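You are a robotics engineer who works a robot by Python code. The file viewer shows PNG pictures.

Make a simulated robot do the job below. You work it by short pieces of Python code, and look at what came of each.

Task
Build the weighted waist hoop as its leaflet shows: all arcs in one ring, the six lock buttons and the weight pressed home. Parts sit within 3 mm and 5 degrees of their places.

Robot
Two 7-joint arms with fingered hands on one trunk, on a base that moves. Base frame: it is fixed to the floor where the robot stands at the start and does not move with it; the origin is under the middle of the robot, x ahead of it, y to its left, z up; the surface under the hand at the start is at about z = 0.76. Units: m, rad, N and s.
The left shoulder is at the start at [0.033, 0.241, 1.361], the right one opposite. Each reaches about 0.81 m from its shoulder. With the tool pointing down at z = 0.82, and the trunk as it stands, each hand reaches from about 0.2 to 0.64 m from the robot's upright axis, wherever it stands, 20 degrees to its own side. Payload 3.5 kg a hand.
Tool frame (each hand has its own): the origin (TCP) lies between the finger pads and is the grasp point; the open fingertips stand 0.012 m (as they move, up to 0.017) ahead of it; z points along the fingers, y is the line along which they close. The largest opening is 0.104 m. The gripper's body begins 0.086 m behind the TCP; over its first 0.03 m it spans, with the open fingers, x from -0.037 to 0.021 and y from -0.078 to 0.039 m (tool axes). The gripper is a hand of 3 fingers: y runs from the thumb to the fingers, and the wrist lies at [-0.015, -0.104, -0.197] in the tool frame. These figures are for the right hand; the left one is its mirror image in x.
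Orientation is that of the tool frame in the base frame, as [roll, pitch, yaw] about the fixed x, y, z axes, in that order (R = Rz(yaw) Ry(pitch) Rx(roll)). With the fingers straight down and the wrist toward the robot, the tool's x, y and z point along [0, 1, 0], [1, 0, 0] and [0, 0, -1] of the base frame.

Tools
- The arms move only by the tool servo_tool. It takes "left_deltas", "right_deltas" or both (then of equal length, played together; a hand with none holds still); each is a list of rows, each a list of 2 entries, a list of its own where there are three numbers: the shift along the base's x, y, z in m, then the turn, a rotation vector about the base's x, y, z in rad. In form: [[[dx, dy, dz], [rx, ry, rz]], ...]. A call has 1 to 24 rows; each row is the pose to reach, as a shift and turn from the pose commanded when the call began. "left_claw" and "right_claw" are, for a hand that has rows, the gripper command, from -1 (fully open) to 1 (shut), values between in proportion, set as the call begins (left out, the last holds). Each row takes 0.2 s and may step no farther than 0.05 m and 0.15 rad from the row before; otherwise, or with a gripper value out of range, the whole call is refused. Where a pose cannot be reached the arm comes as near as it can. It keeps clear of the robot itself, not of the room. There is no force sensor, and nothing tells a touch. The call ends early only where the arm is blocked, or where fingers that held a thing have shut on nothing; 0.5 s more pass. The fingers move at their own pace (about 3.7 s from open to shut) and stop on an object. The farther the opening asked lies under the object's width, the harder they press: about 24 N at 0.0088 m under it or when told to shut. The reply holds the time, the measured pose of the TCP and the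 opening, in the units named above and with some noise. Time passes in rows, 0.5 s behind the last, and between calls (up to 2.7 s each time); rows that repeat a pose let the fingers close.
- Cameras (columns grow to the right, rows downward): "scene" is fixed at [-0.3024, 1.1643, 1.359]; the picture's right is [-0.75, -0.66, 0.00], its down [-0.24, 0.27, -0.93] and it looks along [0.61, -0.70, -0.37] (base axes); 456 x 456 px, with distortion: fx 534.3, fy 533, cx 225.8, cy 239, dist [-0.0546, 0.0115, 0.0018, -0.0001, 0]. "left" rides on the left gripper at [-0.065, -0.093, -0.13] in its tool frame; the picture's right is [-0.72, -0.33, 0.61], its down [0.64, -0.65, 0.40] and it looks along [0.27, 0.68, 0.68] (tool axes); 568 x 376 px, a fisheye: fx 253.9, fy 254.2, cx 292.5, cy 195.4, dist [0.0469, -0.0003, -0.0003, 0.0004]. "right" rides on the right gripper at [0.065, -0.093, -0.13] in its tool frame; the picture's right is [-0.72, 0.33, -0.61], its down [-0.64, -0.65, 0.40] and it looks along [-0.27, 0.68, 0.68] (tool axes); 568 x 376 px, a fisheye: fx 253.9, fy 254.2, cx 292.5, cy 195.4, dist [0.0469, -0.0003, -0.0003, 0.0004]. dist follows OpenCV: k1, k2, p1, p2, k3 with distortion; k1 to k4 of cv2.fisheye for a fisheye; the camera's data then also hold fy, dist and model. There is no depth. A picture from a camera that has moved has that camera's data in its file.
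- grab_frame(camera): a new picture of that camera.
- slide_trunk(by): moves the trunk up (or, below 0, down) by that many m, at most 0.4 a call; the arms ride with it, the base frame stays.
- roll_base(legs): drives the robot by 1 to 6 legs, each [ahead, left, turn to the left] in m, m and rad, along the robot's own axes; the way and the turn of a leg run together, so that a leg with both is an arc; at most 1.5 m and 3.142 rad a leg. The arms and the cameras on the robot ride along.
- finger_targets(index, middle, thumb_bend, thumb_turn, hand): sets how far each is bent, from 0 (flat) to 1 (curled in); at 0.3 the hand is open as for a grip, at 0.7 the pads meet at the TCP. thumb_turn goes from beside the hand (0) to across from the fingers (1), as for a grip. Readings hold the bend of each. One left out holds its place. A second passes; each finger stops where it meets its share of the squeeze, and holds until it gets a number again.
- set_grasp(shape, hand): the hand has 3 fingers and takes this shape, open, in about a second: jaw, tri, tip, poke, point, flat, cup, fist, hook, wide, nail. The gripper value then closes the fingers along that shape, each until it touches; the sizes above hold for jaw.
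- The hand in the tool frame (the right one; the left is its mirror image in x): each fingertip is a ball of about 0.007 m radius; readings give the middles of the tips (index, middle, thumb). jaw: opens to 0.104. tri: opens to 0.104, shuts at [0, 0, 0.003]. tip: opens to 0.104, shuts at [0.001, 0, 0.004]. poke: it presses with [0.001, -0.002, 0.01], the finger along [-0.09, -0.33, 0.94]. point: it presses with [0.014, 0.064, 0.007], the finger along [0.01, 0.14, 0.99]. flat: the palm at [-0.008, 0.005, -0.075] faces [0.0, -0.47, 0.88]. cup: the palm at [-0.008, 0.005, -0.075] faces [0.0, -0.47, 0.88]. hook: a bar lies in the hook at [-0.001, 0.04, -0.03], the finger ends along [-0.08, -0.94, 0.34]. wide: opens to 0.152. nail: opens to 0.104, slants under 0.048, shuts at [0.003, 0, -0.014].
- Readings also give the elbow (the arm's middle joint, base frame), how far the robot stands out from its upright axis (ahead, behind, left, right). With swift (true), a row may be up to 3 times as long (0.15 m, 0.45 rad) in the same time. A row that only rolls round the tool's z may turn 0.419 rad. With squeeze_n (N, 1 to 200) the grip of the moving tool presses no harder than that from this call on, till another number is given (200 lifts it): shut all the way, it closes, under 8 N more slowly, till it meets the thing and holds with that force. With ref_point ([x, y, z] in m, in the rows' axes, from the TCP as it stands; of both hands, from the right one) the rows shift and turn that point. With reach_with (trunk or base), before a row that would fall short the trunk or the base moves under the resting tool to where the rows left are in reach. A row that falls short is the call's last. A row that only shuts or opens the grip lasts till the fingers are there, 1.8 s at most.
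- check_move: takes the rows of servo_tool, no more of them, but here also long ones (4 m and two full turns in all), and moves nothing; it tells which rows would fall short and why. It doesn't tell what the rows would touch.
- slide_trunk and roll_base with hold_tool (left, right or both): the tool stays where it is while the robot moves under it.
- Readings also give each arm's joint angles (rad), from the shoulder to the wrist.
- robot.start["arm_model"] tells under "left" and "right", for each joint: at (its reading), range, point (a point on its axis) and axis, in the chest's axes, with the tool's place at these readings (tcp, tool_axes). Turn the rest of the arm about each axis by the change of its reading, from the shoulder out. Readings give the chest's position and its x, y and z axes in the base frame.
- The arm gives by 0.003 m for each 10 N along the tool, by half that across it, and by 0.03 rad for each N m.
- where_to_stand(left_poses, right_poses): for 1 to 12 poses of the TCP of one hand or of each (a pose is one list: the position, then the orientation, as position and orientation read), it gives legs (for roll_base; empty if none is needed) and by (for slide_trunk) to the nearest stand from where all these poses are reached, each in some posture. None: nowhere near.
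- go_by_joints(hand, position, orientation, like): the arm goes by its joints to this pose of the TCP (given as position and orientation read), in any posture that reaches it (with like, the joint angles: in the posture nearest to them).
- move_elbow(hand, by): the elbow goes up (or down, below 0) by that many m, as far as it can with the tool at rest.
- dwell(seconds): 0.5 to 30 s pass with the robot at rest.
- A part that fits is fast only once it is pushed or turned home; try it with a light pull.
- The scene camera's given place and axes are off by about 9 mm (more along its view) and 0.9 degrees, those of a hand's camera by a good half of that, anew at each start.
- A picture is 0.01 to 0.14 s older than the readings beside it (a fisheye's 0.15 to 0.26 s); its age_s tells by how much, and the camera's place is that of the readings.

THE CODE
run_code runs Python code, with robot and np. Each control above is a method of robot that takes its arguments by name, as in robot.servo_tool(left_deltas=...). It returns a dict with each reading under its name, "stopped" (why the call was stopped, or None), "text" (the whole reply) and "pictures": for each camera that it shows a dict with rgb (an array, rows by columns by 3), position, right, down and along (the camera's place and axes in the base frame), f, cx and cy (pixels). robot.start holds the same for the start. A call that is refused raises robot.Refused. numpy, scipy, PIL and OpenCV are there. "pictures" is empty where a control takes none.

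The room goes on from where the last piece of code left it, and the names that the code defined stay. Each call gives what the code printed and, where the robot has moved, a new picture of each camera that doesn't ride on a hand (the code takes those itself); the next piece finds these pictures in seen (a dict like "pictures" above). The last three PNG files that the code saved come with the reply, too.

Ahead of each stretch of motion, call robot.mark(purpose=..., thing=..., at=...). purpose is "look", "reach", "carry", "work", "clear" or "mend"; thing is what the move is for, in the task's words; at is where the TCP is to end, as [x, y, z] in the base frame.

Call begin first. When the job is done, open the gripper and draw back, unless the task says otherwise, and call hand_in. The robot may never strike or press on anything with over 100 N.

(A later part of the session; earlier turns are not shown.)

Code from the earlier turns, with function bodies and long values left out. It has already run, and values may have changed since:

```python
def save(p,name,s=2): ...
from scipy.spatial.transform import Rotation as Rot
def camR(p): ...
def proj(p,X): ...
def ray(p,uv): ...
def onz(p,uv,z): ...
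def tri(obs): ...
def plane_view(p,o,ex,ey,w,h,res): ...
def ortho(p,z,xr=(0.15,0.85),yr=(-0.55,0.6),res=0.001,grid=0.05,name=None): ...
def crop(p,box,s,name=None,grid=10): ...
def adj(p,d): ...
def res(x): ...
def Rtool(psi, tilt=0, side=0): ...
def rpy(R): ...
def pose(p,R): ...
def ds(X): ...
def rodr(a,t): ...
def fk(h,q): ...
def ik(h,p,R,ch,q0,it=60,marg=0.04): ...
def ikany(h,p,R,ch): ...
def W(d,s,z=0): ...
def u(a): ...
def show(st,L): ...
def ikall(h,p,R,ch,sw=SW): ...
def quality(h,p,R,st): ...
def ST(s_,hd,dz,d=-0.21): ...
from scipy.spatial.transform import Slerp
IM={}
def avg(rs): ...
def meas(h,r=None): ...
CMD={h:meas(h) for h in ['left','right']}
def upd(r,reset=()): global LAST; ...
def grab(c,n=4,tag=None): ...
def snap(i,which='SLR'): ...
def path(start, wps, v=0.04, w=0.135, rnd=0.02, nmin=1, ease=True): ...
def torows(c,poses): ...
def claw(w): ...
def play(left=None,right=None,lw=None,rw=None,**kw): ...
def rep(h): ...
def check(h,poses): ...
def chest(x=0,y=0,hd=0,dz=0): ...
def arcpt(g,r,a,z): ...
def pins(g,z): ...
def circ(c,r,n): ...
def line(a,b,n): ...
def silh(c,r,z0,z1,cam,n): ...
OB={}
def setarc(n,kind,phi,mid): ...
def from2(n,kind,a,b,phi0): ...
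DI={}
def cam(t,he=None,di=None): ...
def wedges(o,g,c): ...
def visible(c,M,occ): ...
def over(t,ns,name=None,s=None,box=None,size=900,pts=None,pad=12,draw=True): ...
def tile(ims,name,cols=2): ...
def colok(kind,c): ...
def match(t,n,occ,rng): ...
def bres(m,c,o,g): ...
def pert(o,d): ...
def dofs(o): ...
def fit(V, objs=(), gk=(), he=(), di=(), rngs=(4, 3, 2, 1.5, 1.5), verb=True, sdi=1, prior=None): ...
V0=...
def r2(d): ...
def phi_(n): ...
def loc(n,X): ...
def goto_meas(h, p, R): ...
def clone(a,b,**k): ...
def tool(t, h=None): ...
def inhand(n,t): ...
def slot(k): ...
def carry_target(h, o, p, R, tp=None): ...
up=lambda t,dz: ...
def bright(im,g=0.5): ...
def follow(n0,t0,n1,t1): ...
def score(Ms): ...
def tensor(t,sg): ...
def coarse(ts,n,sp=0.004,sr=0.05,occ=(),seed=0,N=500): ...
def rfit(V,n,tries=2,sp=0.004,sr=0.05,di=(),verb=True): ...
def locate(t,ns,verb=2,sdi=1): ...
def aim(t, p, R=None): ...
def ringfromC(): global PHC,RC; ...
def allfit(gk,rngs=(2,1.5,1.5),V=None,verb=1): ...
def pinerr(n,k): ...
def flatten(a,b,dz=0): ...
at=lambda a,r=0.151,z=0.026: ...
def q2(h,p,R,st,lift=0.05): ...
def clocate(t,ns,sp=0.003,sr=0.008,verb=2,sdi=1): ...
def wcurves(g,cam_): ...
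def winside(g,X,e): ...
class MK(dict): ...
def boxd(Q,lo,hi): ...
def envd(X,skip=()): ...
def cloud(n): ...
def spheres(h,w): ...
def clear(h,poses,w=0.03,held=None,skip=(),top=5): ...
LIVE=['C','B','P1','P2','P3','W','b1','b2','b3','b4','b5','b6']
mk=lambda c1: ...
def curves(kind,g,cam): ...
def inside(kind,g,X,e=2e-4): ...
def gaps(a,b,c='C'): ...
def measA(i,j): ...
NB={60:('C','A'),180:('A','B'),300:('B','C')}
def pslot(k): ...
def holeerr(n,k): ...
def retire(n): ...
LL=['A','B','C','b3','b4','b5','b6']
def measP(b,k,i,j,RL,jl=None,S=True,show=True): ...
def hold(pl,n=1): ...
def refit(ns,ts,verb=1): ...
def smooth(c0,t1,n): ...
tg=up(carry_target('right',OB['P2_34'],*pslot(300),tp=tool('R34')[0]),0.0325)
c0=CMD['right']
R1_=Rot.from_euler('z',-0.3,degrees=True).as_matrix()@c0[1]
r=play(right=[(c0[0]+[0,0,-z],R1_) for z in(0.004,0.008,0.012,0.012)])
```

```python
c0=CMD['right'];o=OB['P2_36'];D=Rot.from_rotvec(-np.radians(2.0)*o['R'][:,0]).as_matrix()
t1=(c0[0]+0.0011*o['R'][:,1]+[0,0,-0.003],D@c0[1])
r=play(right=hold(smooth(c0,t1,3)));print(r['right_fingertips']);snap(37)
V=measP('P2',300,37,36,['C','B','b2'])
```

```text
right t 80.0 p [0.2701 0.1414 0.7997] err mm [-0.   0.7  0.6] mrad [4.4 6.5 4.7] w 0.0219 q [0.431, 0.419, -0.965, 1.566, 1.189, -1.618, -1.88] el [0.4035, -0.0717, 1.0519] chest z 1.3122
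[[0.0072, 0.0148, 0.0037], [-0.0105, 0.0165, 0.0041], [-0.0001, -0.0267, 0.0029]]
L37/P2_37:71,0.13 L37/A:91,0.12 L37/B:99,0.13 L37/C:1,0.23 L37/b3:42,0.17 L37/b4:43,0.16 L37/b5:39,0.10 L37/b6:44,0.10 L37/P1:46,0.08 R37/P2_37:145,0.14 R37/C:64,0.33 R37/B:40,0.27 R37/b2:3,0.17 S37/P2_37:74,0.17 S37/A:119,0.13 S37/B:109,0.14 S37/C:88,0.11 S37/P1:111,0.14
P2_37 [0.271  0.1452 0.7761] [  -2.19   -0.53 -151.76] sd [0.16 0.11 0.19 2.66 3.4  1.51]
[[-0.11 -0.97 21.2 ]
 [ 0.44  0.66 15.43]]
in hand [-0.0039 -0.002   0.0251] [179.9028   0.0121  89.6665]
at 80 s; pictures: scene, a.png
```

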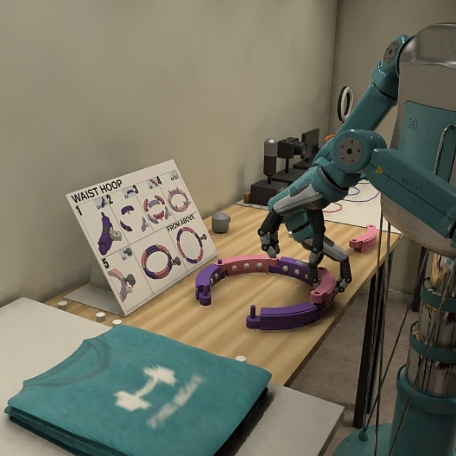

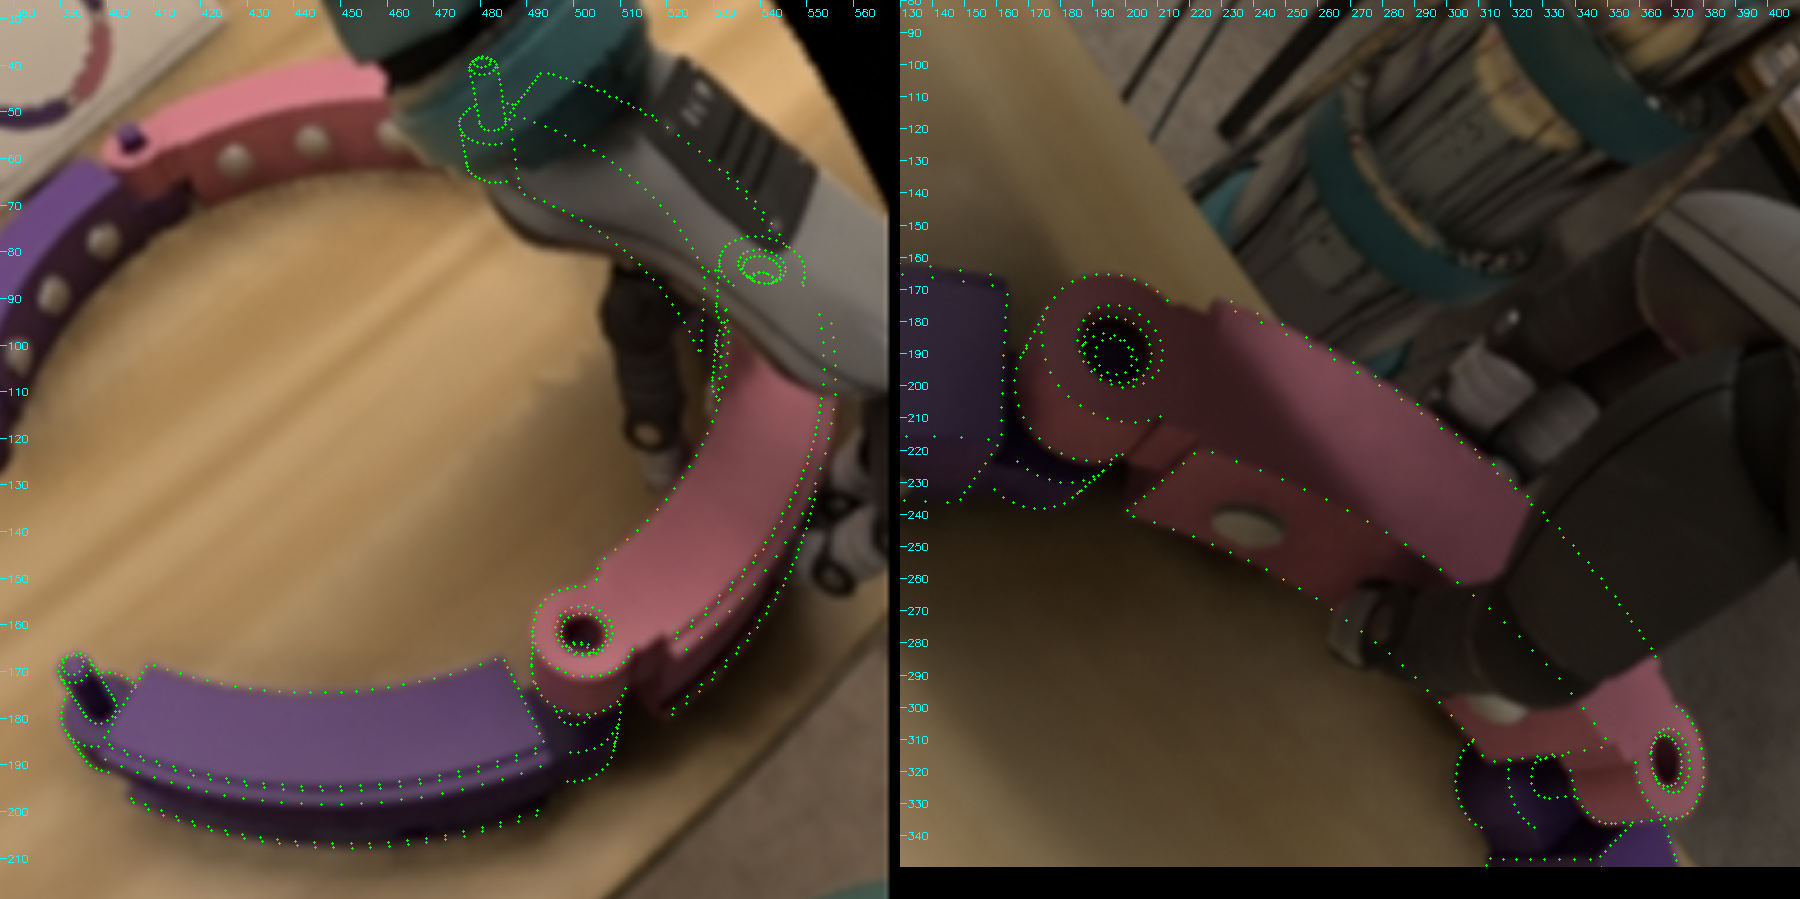

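```python
c0=CMD['right'];o=OB['P2_37'];D=Rot.from_rotvec(np.radians(2.0)*o['R'][:,0]).as_matrix()
t0_=(c0[0]+[0,0,-0.005],D@c0[1]);t1=up(t0_,-0.0152)
play(right=hold(path(c0,[t0_+(0.004,),t1+(0.007,)])));snap(38)
V=measP('P2',300,38,37,['C','B','b2'],show=False)
def release(b,k,i,RL):
    robot.mark(purpose='clear',thing='pink arc',at=(CMD['right'][0]+[0,0,0.06]).tolist())
    play(right=[CMD['right']],rw=0.054);snap(i)
    flatten('%s_%d'%(b,i-1),b);LIVE.append(b);LL.append(b)
    for n in LIVE:
        if n[0] in 'ABCP':
            OB[n+'_v%d'%i]=dict(OB[n])
            for t in V0: V0[t]=[n+'_v%d'%i if m==n and n in LL else m for m in V0[t]]
    L,R,S='L%d'%i,'R%d'%i,'S%d'%i
    DI[L]=DI['L%d'%(i-1)].copy();clocate(R,RL+[b],verb=0);V0.update({L:list(LL),R:RL+[b],S:[x for x in LL if x[0]!='b']})
    refit([x for x in LL if x[0]!='b'],[L,R,S]);print(gaps('A','B'),holeerr(b,k))
    tile([over(L,[b]+list(NB[k]),draw=False),over(R,[b],box=[130,80,410,350],draw=False)],'a.png')
if holeerr('P2_38',300)[:,2].max()<1.5: release('P2',300,39,['C','B'])
```

```text
right t 81.5 p [0.2708 0.1423 0.7827] err mm [0.7 1.6 3.8] mrad [ 7.3 -1.6  3.2] w 0.022 q [0.44, 0.387, -0.99, 1.485, 1.159, -1.602, -1.895] el [0.396, -0.065, 1.05] chest z 1.3123
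L38/P2_38:71,0.18 L38/A:91,0.13 L38/B:99,0.19 L38/b3:42,0.17 L38/b4:43,0.15 L38/b5:39,0.08 L38/b6:44,0.11 L38/P1:44,0.13 R38/P2_38:113,0.25 R38/C:75,0.38 R38/B:50,0.24 S38/P2_38:70,0.16 S38/A:124,0.12 S38/B:107,0.18 S38/C:88,0.09 S38/P1:109,0.14
P2_38 [0.2718 0.144  0.7582] [   0.03   -0.31 -151.88] sd [0.24 0.12 0.22 3.15 4.66 1.77]
[[ 0.38 -1.36  0.41]
 [ 0.75  0.05  0.5 ]]
in hand [-0.0024 -0.0033  0.0239] [-179.2399   -0.1674   89.3967]
right t 82.9 p [0.2698 0.1401 0.7808] err mm [-0.3 -0.6  1.9] mrad [ 7.3 -1.6  3.2] w 0.054 q [0.438, 0.386, -0.991, 1.478, 1.157, -1.599, -1.901] el [0.396, -0.065, 1.05] chest z 1.3122
R39/C:79,0.26
A [0.5379 0.2847 0.7576] [ 0.    0.   28.86]
B [0.2773 0.295  0.7576] [  0.     0.   148.14]
C [0.3992 0.0645 0.7576] [  0.     0.   -92.14]
P1 [0.5333 0.1353 0.7576] [  0.     0.   -32.59]
P2 [0.2721 0.1441 0.7576] [   0.      0.   -151.93]
[ 0.19 -0.94 -0.55] [[-0.2  -0.31  0.  ]
 [ 0.78 -0.41  0.  ]]
at 83 s; pictures: scene, a.png
```

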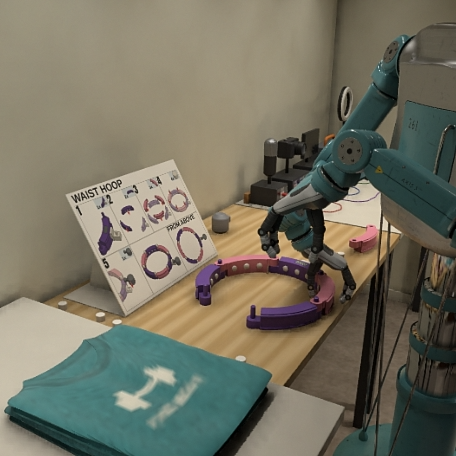

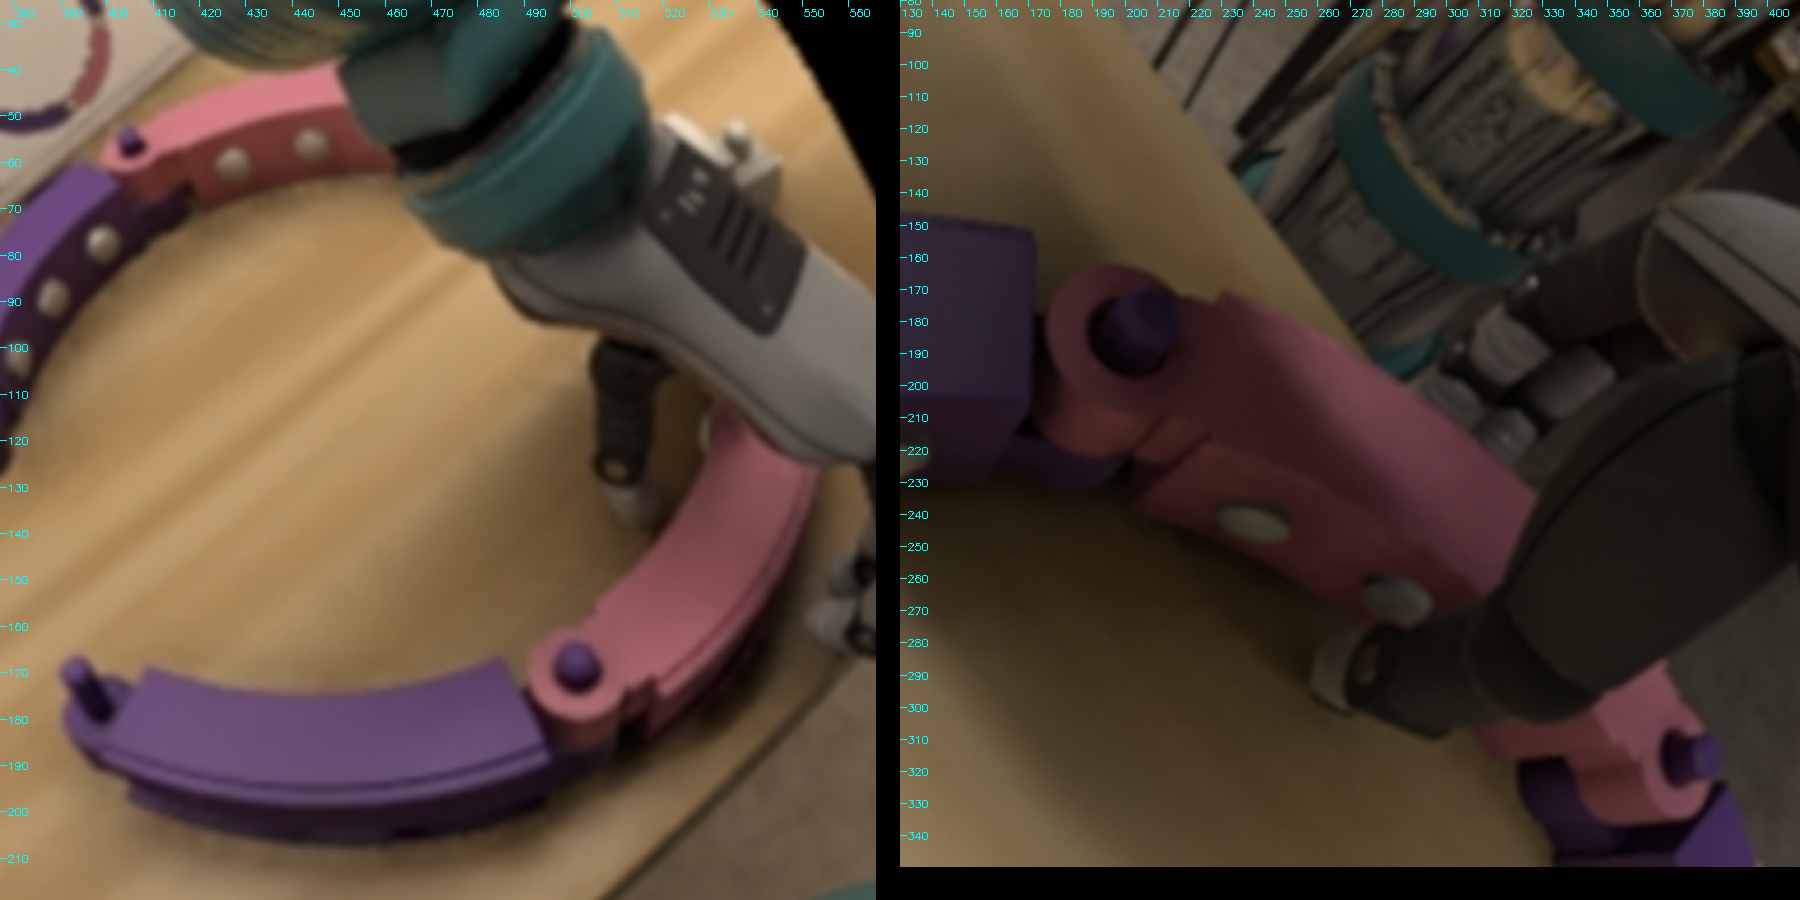

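```python
c0=CMD['right'];Rg=Rtool(phi_('P3'))
pl=path(c0,[up(c0,0.055)+(0.03,),((0.35,-0.03,0.84),Rtool(195)),(OB['P3']['p']+[0,0,0.075],Rg)],v=0.045)
ok=clear('right',pl+[up(pl[-1],-0.04)],w=0.054);r=check('right',pl+[up(pl[-1],-0.04)])
if 'every row is in reach' in r['text']:
    robot.mark(purpose='reach',thing='pink arc',at=(OB['P3']['p']+[0,0,0.035]).tolist())
    play(right=hold(pl));snap(40);save(IM['L40'],'a.png');save(IM['R40'],'b.png')
    clocate('R40',['P3','b2','C']);print(tool('R40')[0]-OB['P3']['p'])
```

```text
clearance [('P3', (0.01, 13, 1)), ('P2', (0.011, 1, 2)), ('C', (0.019, 3, 2)), ('b2', (0.053, 8, 2)), ('B', (0.056, 0, 2))]
every row is in reach
right fingertips at the last pose, as now bent (base frame): [[0.339, -0.274, 0.79], [0.337, -0.256, 0.79], [0.407, -0.257, 0.791]]
right t 85.9 p [ 0.3717 -0.2613  0.8351] err mm [-0.2  1.2  2.5] mrad [10.4 -2.   1.6] w 0.0542 q [-0.546, 1.672, -0.904, 1.932, 2.035, -0.517, -2.688] el [0.5062, -0.2735, 1.3089] chest z 1.3122
R40/P3:134,0.13 R40/b2:48,0.19 R40/C:4,0.74
 R40 [-0.32 -0.43  0.61 -1.97  3.13 -5.48] sd [0.52 0.43 0.3  2.07 2.41 1.24]
[-0.0008  0.0015  0.0774]
at 86 s; pictures: scene, a.png, b.png
```

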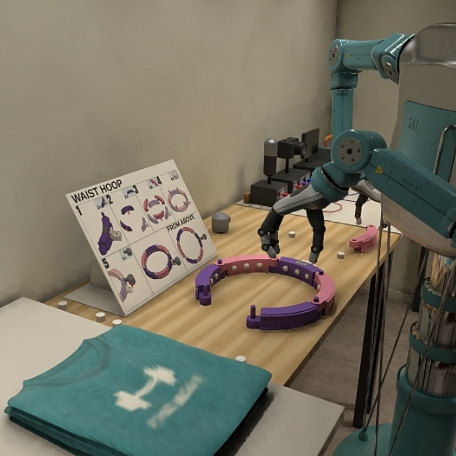

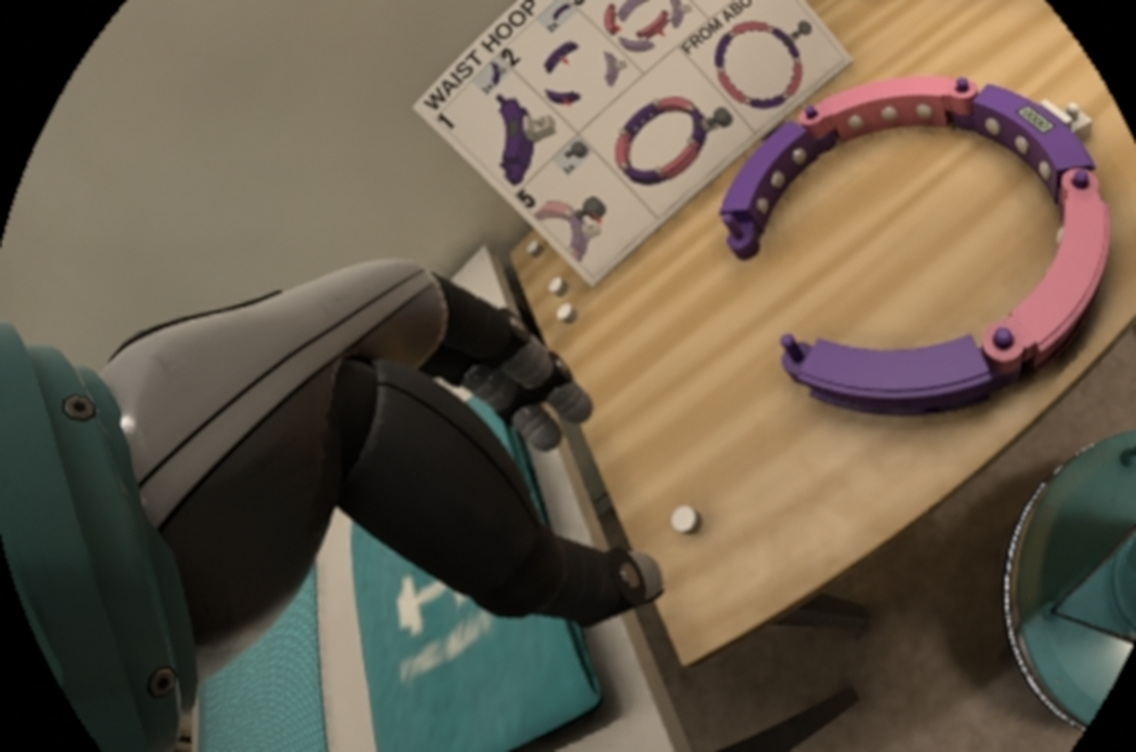

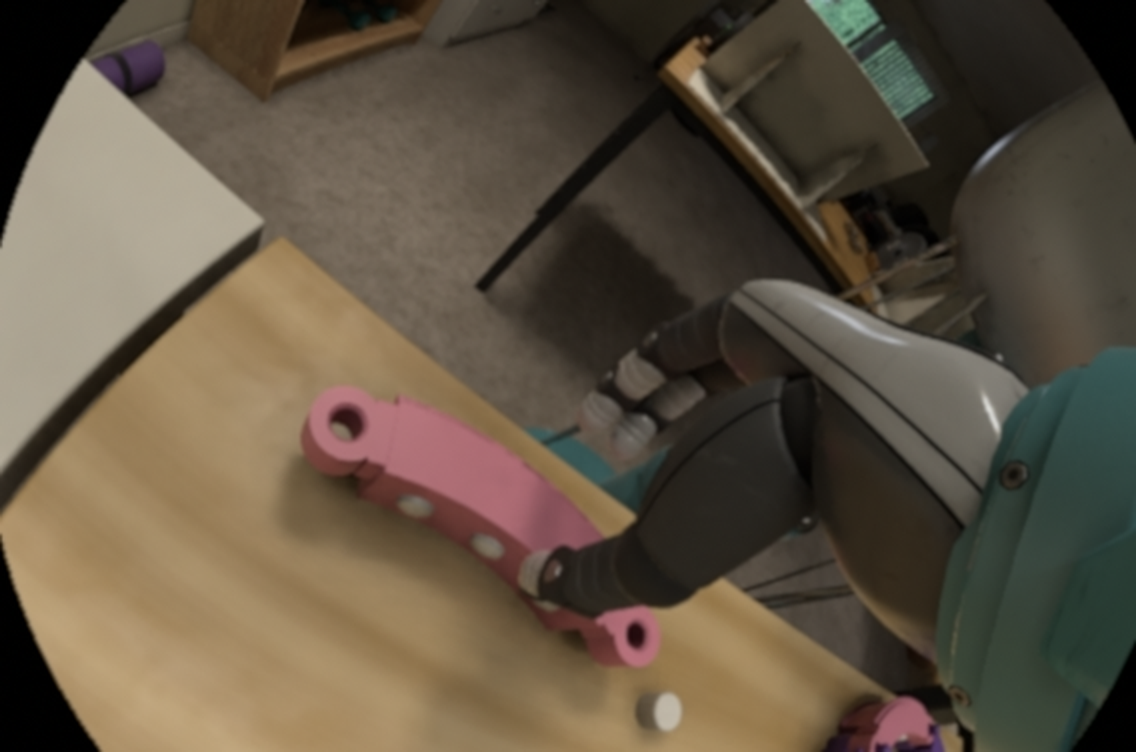

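```python
V0['L40']=list(LL);DI['L40']=DI['L39'].copy();V0['S40']=[x for x in LL if x[0]!='b'];V0['R40']=['P3','b2']
refit([x for x in LL if x[0]!='b'],['L40','S40','R39']);print(gaps('A','B'))
tg=aim('R40',OB['P3']['p']+[0,0,0.0345]+0.001*Rg[:,0],Rg)
play(right=path(CMD['right'],[tg],v=0.025))
r=play(right=[tg],rw=0);print(r['right_fingertips'],r['right_bend'])
snap(41,'R');clone('P3','P3_41',flat=False);clocate('R41',['b2'])
rfit({'R41':['P3_41','b2']},'P3_41',di=['R41'],verb=2);print(inhand('P3_41','R41'))
over('R41',['P3_41'],'a.png',size=1200);
```

```text
R39/C:78,0.25
A [0.5379 0.2847 0.7576] [ 0.   0.  28.9]
B [0.2773 0.295  0.7576] [  0.     0.   148.14]
C [0.3991 0.0646 0.7576] [  0.     0.   -92.13]
P1 [0.5332 0.1354 0.7576] [  0.    0.  -32.8]
P2 [0.2721 0.1441 0.7576] [   0.     0.  -151.9]
[ 0.2  -0.91 -0.57]
right t 87.1 p [ 0.3719 -0.2633  0.7918] err mm [-1.   1.7  2.1] mrad [ 2.4 -2.3  0.6] w 0.0542 q [-0.513, 1.492, -0.859, 1.778, 1.895, -0.623, -2.627] el [0.4854, -0.2917, 1.2624] chest z 1.3122
right t 89.0 p [ 0.3736 -0.2638  0.7926] err mm [0.7 1.2 2.9] mrad [ 3.1 -7.2 -0.4] w 0.0207 q [-0.515, 1.499, -0.86, 1.784, 1.894, -0.614, -2.621] el [0.4862, -0.2937, 1.2643] chest z 1.3123
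[[0.0072, 0.0164, 0.0037], [-0.011, 0.0167, 0.0028], [0.0, -0.0227, 0.003]] [0.62, 0.63, 0.58, 1.0]
R41/b2:51,0.09
 R41 [-0.62  0.02  0.35  1.24 -2.68  1.96] sd [0.77 0.82 0.87 3.01 3.47 3.91]
R41/P3_41:140,0.14 R41/b2:51,0.09
P3_41 [ 0.3726 -0.2613  0.7596] [   0.56   -3.05 -170.64] sd [0.63 0.68 0.74 3.78 5.68 3.81]
 R41 [-0.62  0.02  0.35  1.24 -2.68  1.96] sd [0.77 0.82 0.87 3.01 3.47 3.91]
(array([-0.0036,  0.0009,  0.0321]), array([[ 0.0132,  0.9999, -0.009 ],
       [ 0.998 , -0.0137, -0.061 ],
       [-0.0612, -0.0082, -0.9981]]))
at 89 s; pictures: scene, a.png
```

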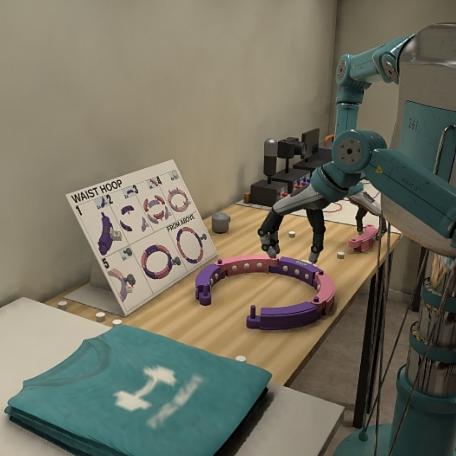

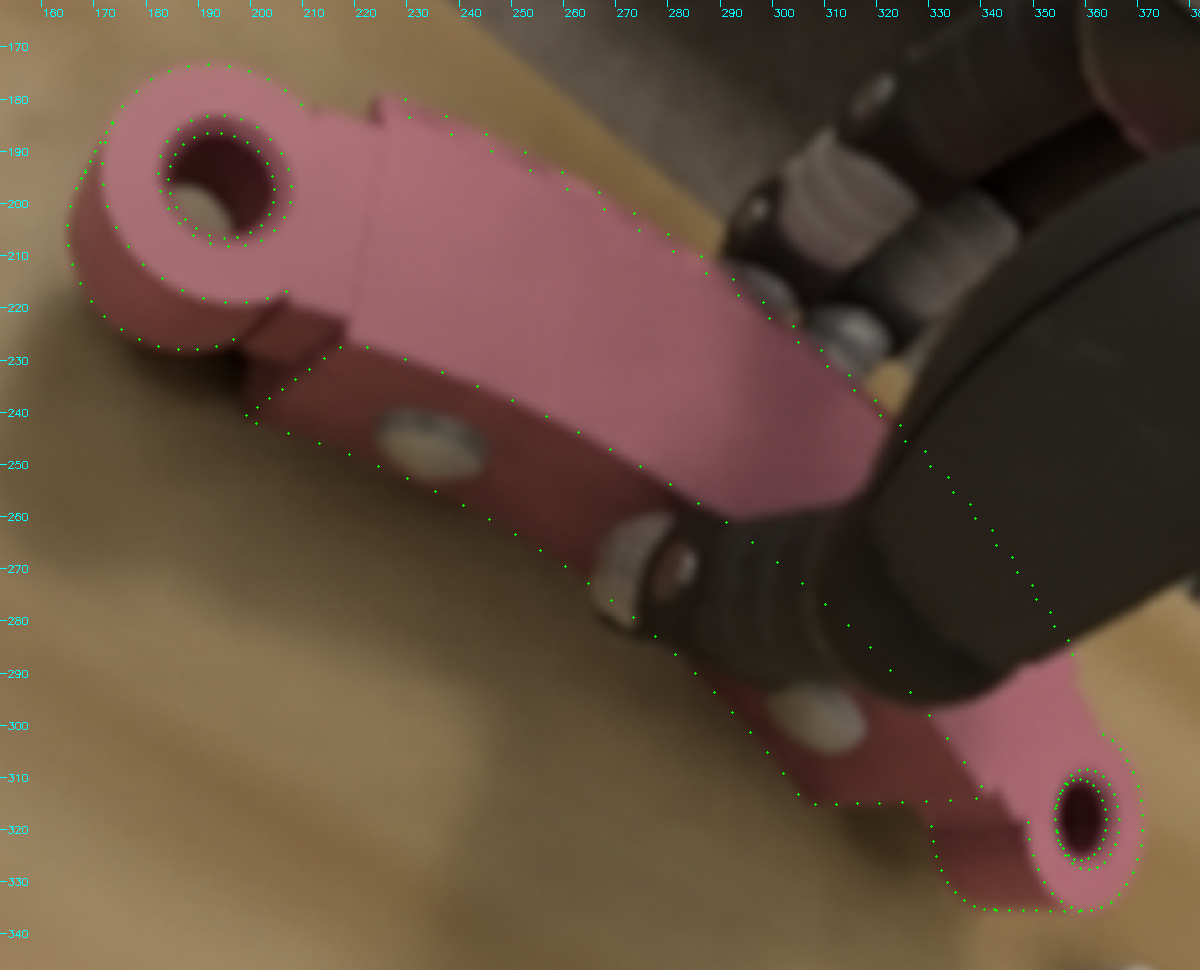

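```python
retire('P3')
robot.mark(purpose='carry',thing='pink arc',at=(pslot(180)[0]+[0,0,0.033]).tolist())
r=play(right=path(CMD['right'],[up(CMD['right'],0.018)],v=0.015));print(r['right_fingertips'])
snap(42,'R');clocate('R42',['b2']);follow('P3_41','R41','P3_42','R42')
rfit({'R42':['P3_42','b2']},'P3_42',di=['R42'],verb=2);print(inhand('P3_42','R42'))
over('R42',['P3_42'],'a.png',size=900);
```

```text
right t 90.0 p [ 0.3731 -0.2651  0.81  ] err mm [ 0.2 -0.1  2.3] mrad [ 4.8 -4.9  2.6] w 0.0205 q [-0.536, 1.571, -0.873, 1.847, 1.944, -0.576, -2.639] el [0.4941, -0.2882, 1.2811] chest z 1.3122
[[0.004, 0.0162, 0.0037], [-0.0113, 0.016, 0.0027], [-0.0012, -0.0231, 0.0038]]
R42/b2:50,0.12
 R42 [-0.83 -0.01  0.57  2.13 -4.28  2.87] sd [0.78 0.84 0.89 2.93 3.45 3.93]
R42/P3_42:148,0.14 R42/b2:50,0.12
P3_42 [ 0.3717 -0.2604  0.7761] [  -0.73   -6.26 -171.22] sd [0.6  0.67 0.77 3.84 4.62 3.86]
 R42 [-0.83 -0.01  0.57  2.13 -4.29  2.87] sd [0.78 0.84 0.89 2.93 3.45 3.92]
(array([-0.0062,  0.0007,  0.0326]), array([[-0.0005,  0.9999,  0.0143],
       [ 0.9934,  0.0021, -0.115 ],
       [-0.115 ,  0.0142, -0.9933]]))
at 90 s; pictures: scene, a.png
```

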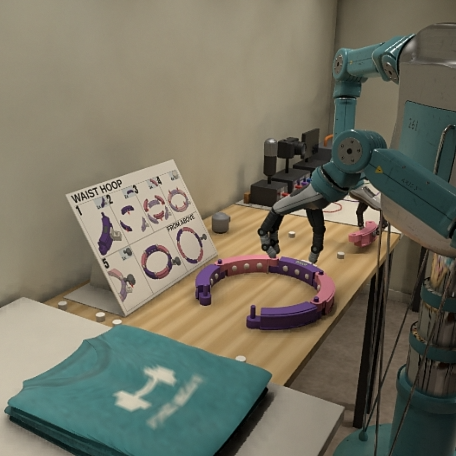

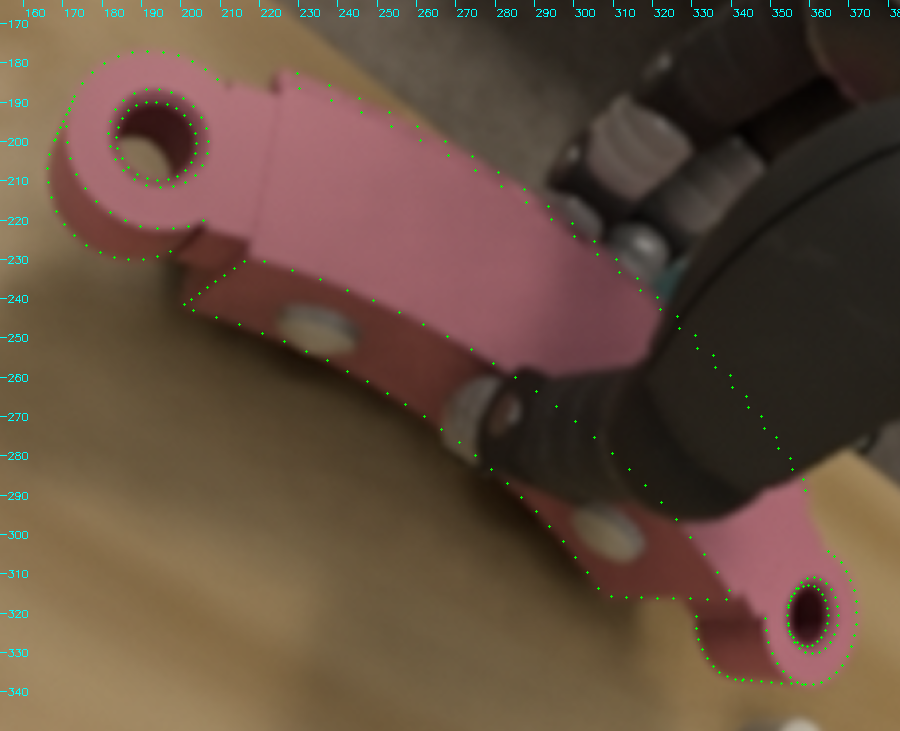

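```python
r=upd(robot.dwell(seconds=1.0));print(r['right_fingertips'])
snap(43,'R');clocate('R43',['b2']);follow('P3_42','R42','P3_43','R43')
rfit({'R43':['P3_43','b2']},'P3_43',di=['R43'],verb=2);print(inhand('P3_43','R43'))
```

```text
[[0.004, 0.0162, 0.0037], [-0.0113, 0.016, 0.0027], [-0.0012, -0.0231, 0.0038]]
R43/b2:51,0.08
 R43 [-0.38 -0.34  0.46  3.21 -1.94  0.84] sd [0.78 0.84 0.88 2.92 3.45 3.93]
R43/P3_43:150,0.14 R43/b2:51,0.08
P3_43 [ 0.371  -0.2601  0.7768] [  -0.83   -6.38 -171.16] sd [0.59 0.67 0.76 3.81 4.55 3.85]
 R43 [-0.38 -0.34  0.46  3.21 -1.94  0.84] sd [0.78 0.84 0.88 2.92 3.45 3.92]
(array([-0.0061,  0.0007,  0.0324]), array([[-0.0008,  0.9999,  0.0134],
       [ 0.9933,  0.0024, -0.1154],
       [-0.1154,  0.0133, -0.9932]]))
at 91 s; pictures: scene
```

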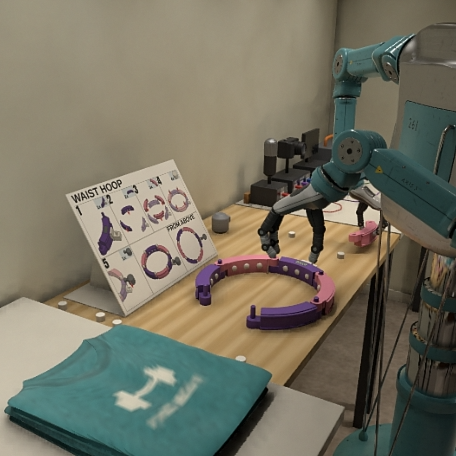

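```python
tg=carry_target('right',OB['P3_43'],*pslot(180),tp=tool('R43')[0]);c0=CMD['right']
pl=path(c0,[(c0[0]+[0.01,0.06,0.052],c0[1],0.035),up(tg,0.07),up(tg,0.037)+(0.015,)],v=0.045)
ok=clear('right',pl,held=('P3_43','R43'));r=check('right',pl+[tg])
if 'every row is in reach' in r['text'] and ok>0.003:
    r=play(right=hold(pl));print(r['right_fingertips']);snap(44);save(IM['L44'],'b.png');save(IM['R44'],'c.png')
    V=measP('P3',180,44,43,['A','B','b6'],jl=40)
```

```text
clearance [('A', (0.011, 19, 139)), ('B', (0.011, 19, 214)), ('C', (0.028, 8, 31)), ('P1', (0.031, 8, 27)), ('P2', (0.034, 10, 86))]
every row is in reach
right fingertips at the last pose, as now bent (base frame): [[0.402, 0.385, 0.784], [0.418, 0.385, 0.785], [0.405, 0.347, 0.789]]
right t 95.4 p [0.4055 0.3696 0.8262] err mm [0.6 0.4 0.8] mrad [-2.5 -6.9  4.3] w 0.019 q [0.604, 0.168, -0.698, 1.201, 0.487, -1.021, -0.044] el [0.3809, 0.0129, 1.0659] chest z 1.3125
[[0.0068, 0.0162, 0.0043], [-0.0122, 0.0157, 0.0042], [0.0002, -0.0232, 0.0029]]
L44/P3_44:65,0.25 L44/A:63,0.13 L44/B:100,0.08 L44/C:79,0.10 L44/b3:43,0.22 L44/b4:43,0.18 L44/b5:39,0.13 L44/b6:43,0.12 L44/P1:86,0.10 L44/P2:95,0.12 R44/P3_44:157,0.19 R44/A:50,0.15 R44/B:89,0.28 R44/b6:48,0.12 S44/P3_44:48,0.28 S44/A:36,0.23 S44/B:103,0.11 S44/C:110,0.10 S44/P1:91,0.15 S44/P2:75,0.09
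P3_44 [0.4074 0.3679 0.7937] [ 1.26  0.65 87.61] sd [0.12 0.14 0.17 3.6  1.88 1.18]
[[-1.53  3.9  34.7 ]
 [-2.46  2.75 38.02]]
in hand [-0.0019  0.0014  0.0346] [-179.1056    5.772    89.6351]
at 95 s; pictures: scene, b.png, c.png, a.png
```

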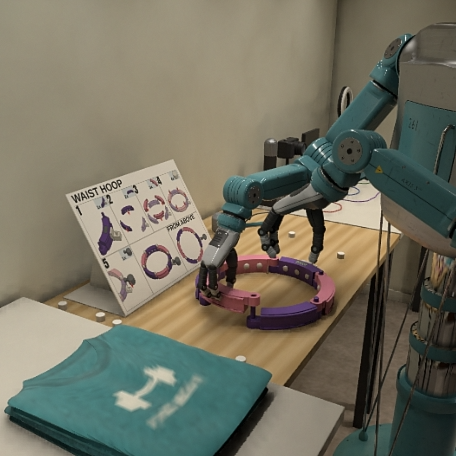

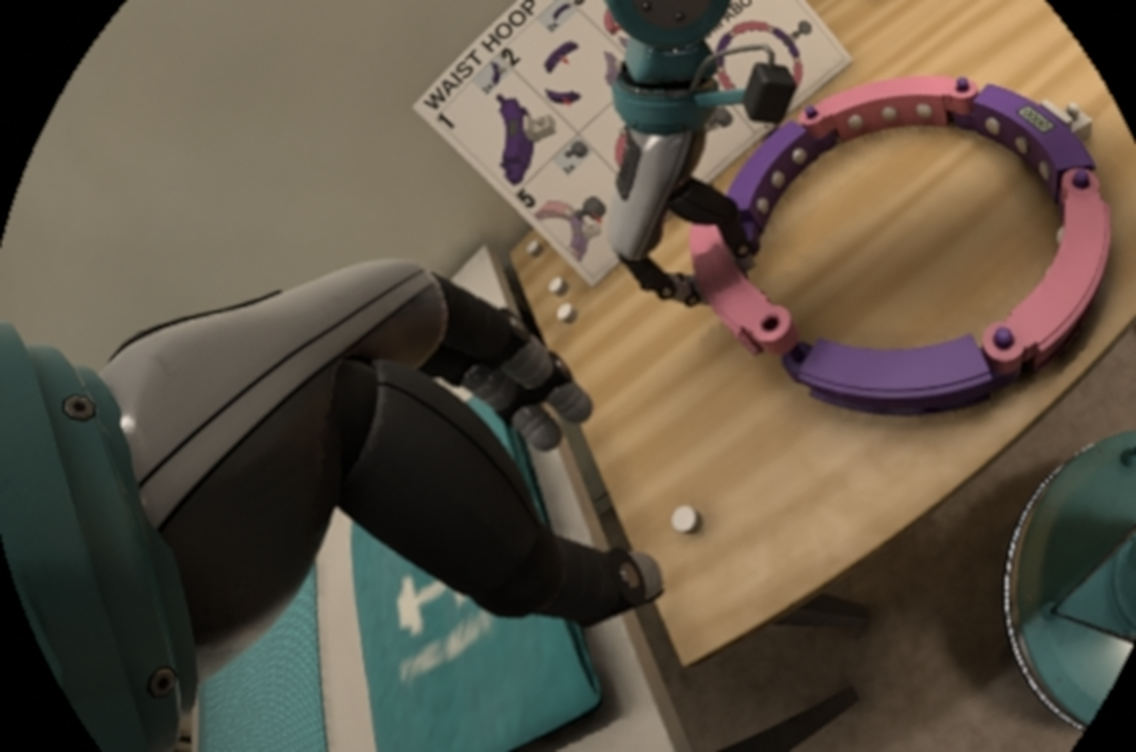

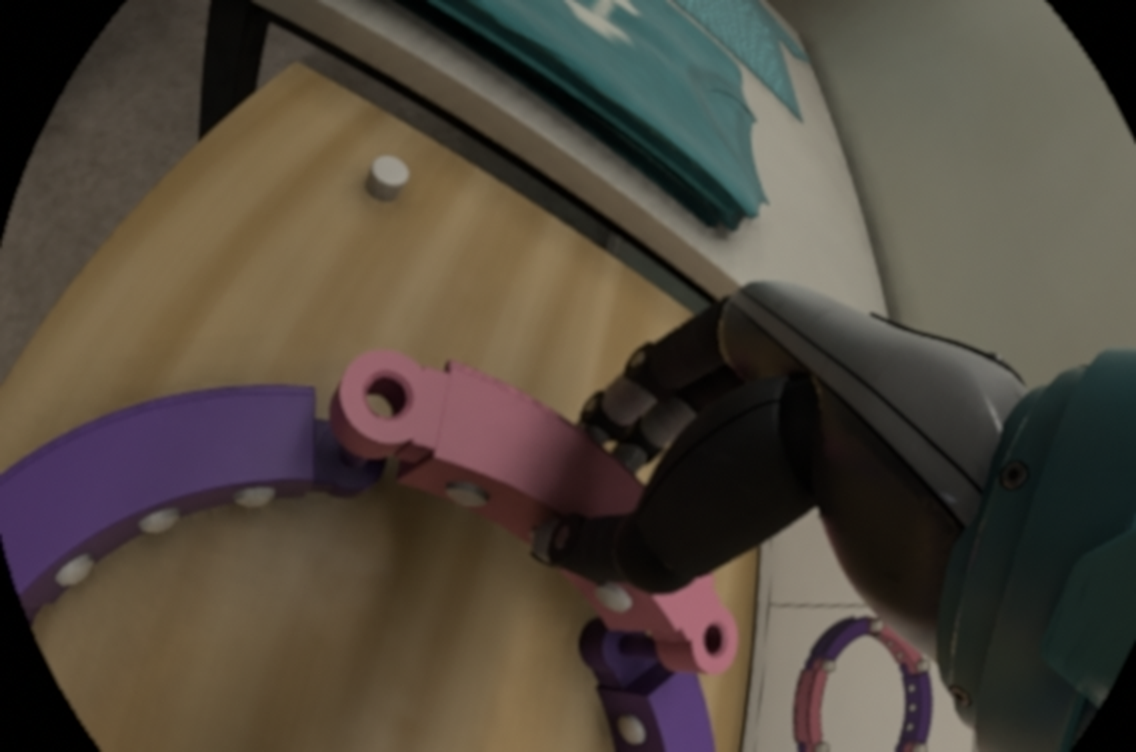

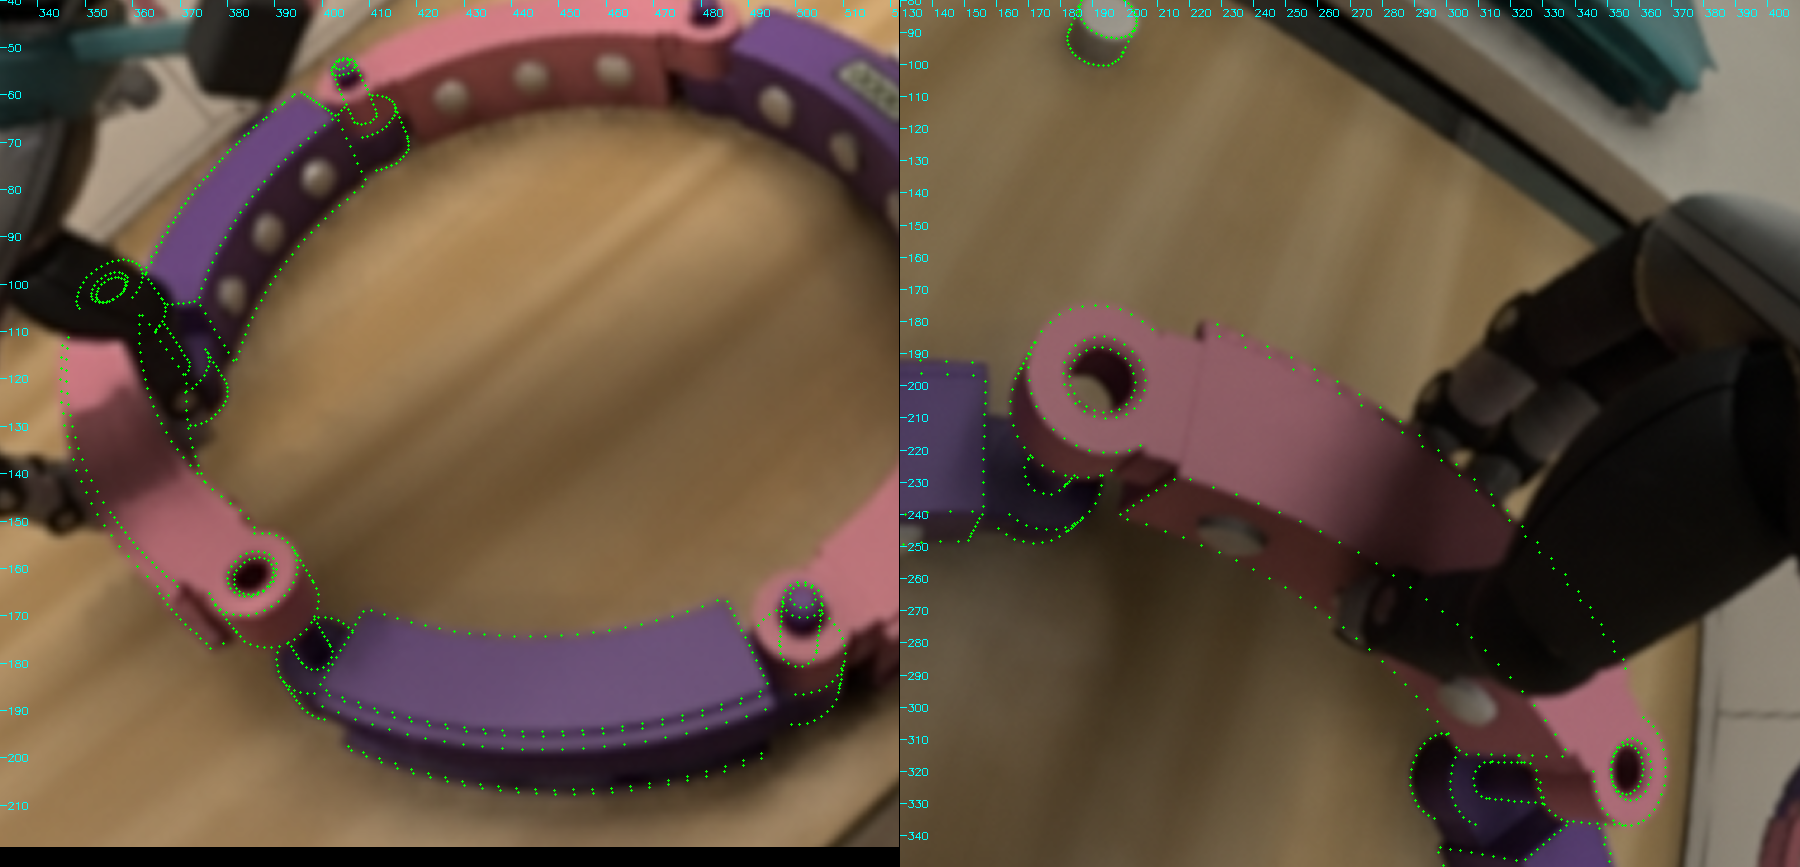

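```python
V0.update(V);refit(['A','B','P3_44'],['L40','S40','L44','R44','S44']);print(gaps('A','B'),holeerr('P3_44',180))
tg=up(carry_target('right',OB['P3_44'],*pslot(180),tp=tool('R44')[0]),0.033)
r=play(right=smooth(CMD['right'],tg,4));print(r['right_fingertips']);snap(45)
V=measP('P3',180,45,44,['A','B','b6'],show=False)
```

```text
L44/P3_44:65,0.29 L44/b3:43,0.23 R44/B:87,0.22
A [0.5376 0.285  0.7576] [ 0.    0.   29.04]
B [0.2773 0.2951 0.7576] [  0.     0.   148.25]
P3_44 [0.4073 0.3681 0.7936] [ 1.37  0.64 87.66]
[ 0.41 -1.18 -0.61] [[-1.2   3.97 34.38]
 [-2.4   2.66 37.99]]
right t 96.5 p [0.4078 0.3667 0.8237] err mm [1.2 0.9 1.3] mrad [-4.9 -4.9  0.4] w 0.0189 q [0.581, 0.178, -0.7, 1.23, 0.449, -1.011, -0.016] el [0.3796, 0.0059, 1.0613] chest z 1.3125
[[0.0071, 0.0149, 0.0038], [-0.0107, 0.0173, 0.0037], [0.0003, -0.0227, 0.0033]]
L45/P3_45:64,0.37 L45/A:48,0.09 L45/B:95,0.09 L45/C:84,0.09 L45/b3:43,0.18 L45/b4:43,0.18 L45/b5:39,0.10 L45/b6:43,0.11 L45/P1:86,0.10 L45/P2:94,0.09 R45/P3_45:159,0.19 R45/A:43,0.17 R45/B:74,0.23 R45/b6:49,0.12 S45/P3_45:45,0.18 S45/A:36,0.28 S45/B:107,0.15 S45/C:109,0.10 S45/P1:88,0.16 S45/P2:75,0.09
P3_45 [0.409  0.3651 0.7902] [ 0.16 -0.22 88.19] sd [0.13 0.13 0.17 3.39 1.96 1.16]
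[[ 0.28  1.41 32.36]
 [-1.01 -1.33 32.78]]
in hand [-0.0025 -0.0002  0.034 ] [-179.268     6.2216   88.3053]
at 97 s; pictures: scene
```

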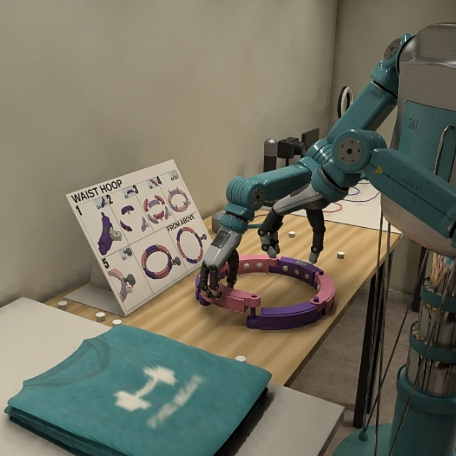

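```python
c0=CMD['right'];R1_=Rot.from_euler('z',-0.7,degrees=True).as_matrix()@c0[1]
r=play(right=[(c0[0]+[0.0003,0,-z],R1_) for z in(0.0015,0.0045,0.008,0.011,0.011)]);print(r['right_fingertips']);snap(46)
V=measP('P3',180,46,45,['A','B','b6'])
```

```text
right t 97.9 p [0.4074 0.3666 0.8133] err mm [0.5 0.8 1.9] mrad [-3.7 -0.9  3.7] w 0.0189 q [0.578, 0.168, -0.702, 1.19, 0.443, -0.976, -0.019] el [0.3768, 0.009, 1.0583] chest z 1.3125
[[0.0071, 0.0149, 0.0038], [-0.0107, 0.0173, 0.0037], [0.0003, -0.0227, 0.0033]]
L46/P3_46:64,0.26 L46/A:35,0.14 L46/B:90,0.07 L46/C:86,0.09 L46/b3:43,0.20 L46/b4:43,0.25 L46/b5:39,0.11 L46/b6:43,0.11 L46/P1:78,0.09 L46/P2:93,0.10 R46/P3_46:160,0.15 R46/A:33,0.09 R46/B:76,0.20 R46/b6:51,0.13 S46/P3_46:42,0.12 S46/A:26,0.32 S46/B:100,0.13 S46/C:110,0.10 S46/P1:86,0.16 S46/P2:74,0.08
P3_46 [0.4076 0.3647 0.7794] [ 4.24 -0.08 87.66] sd [0.12 0.13 0.17 3.13 1.87 1.17]
[[-0.03  0.33 16.17]
 [-0.86 -1.06 27.31]]
in hand [-0.0016  0.001   0.0332] [-175.2404    5.9333   88.2945]
at 98 s; pictures: scene, a.png
```

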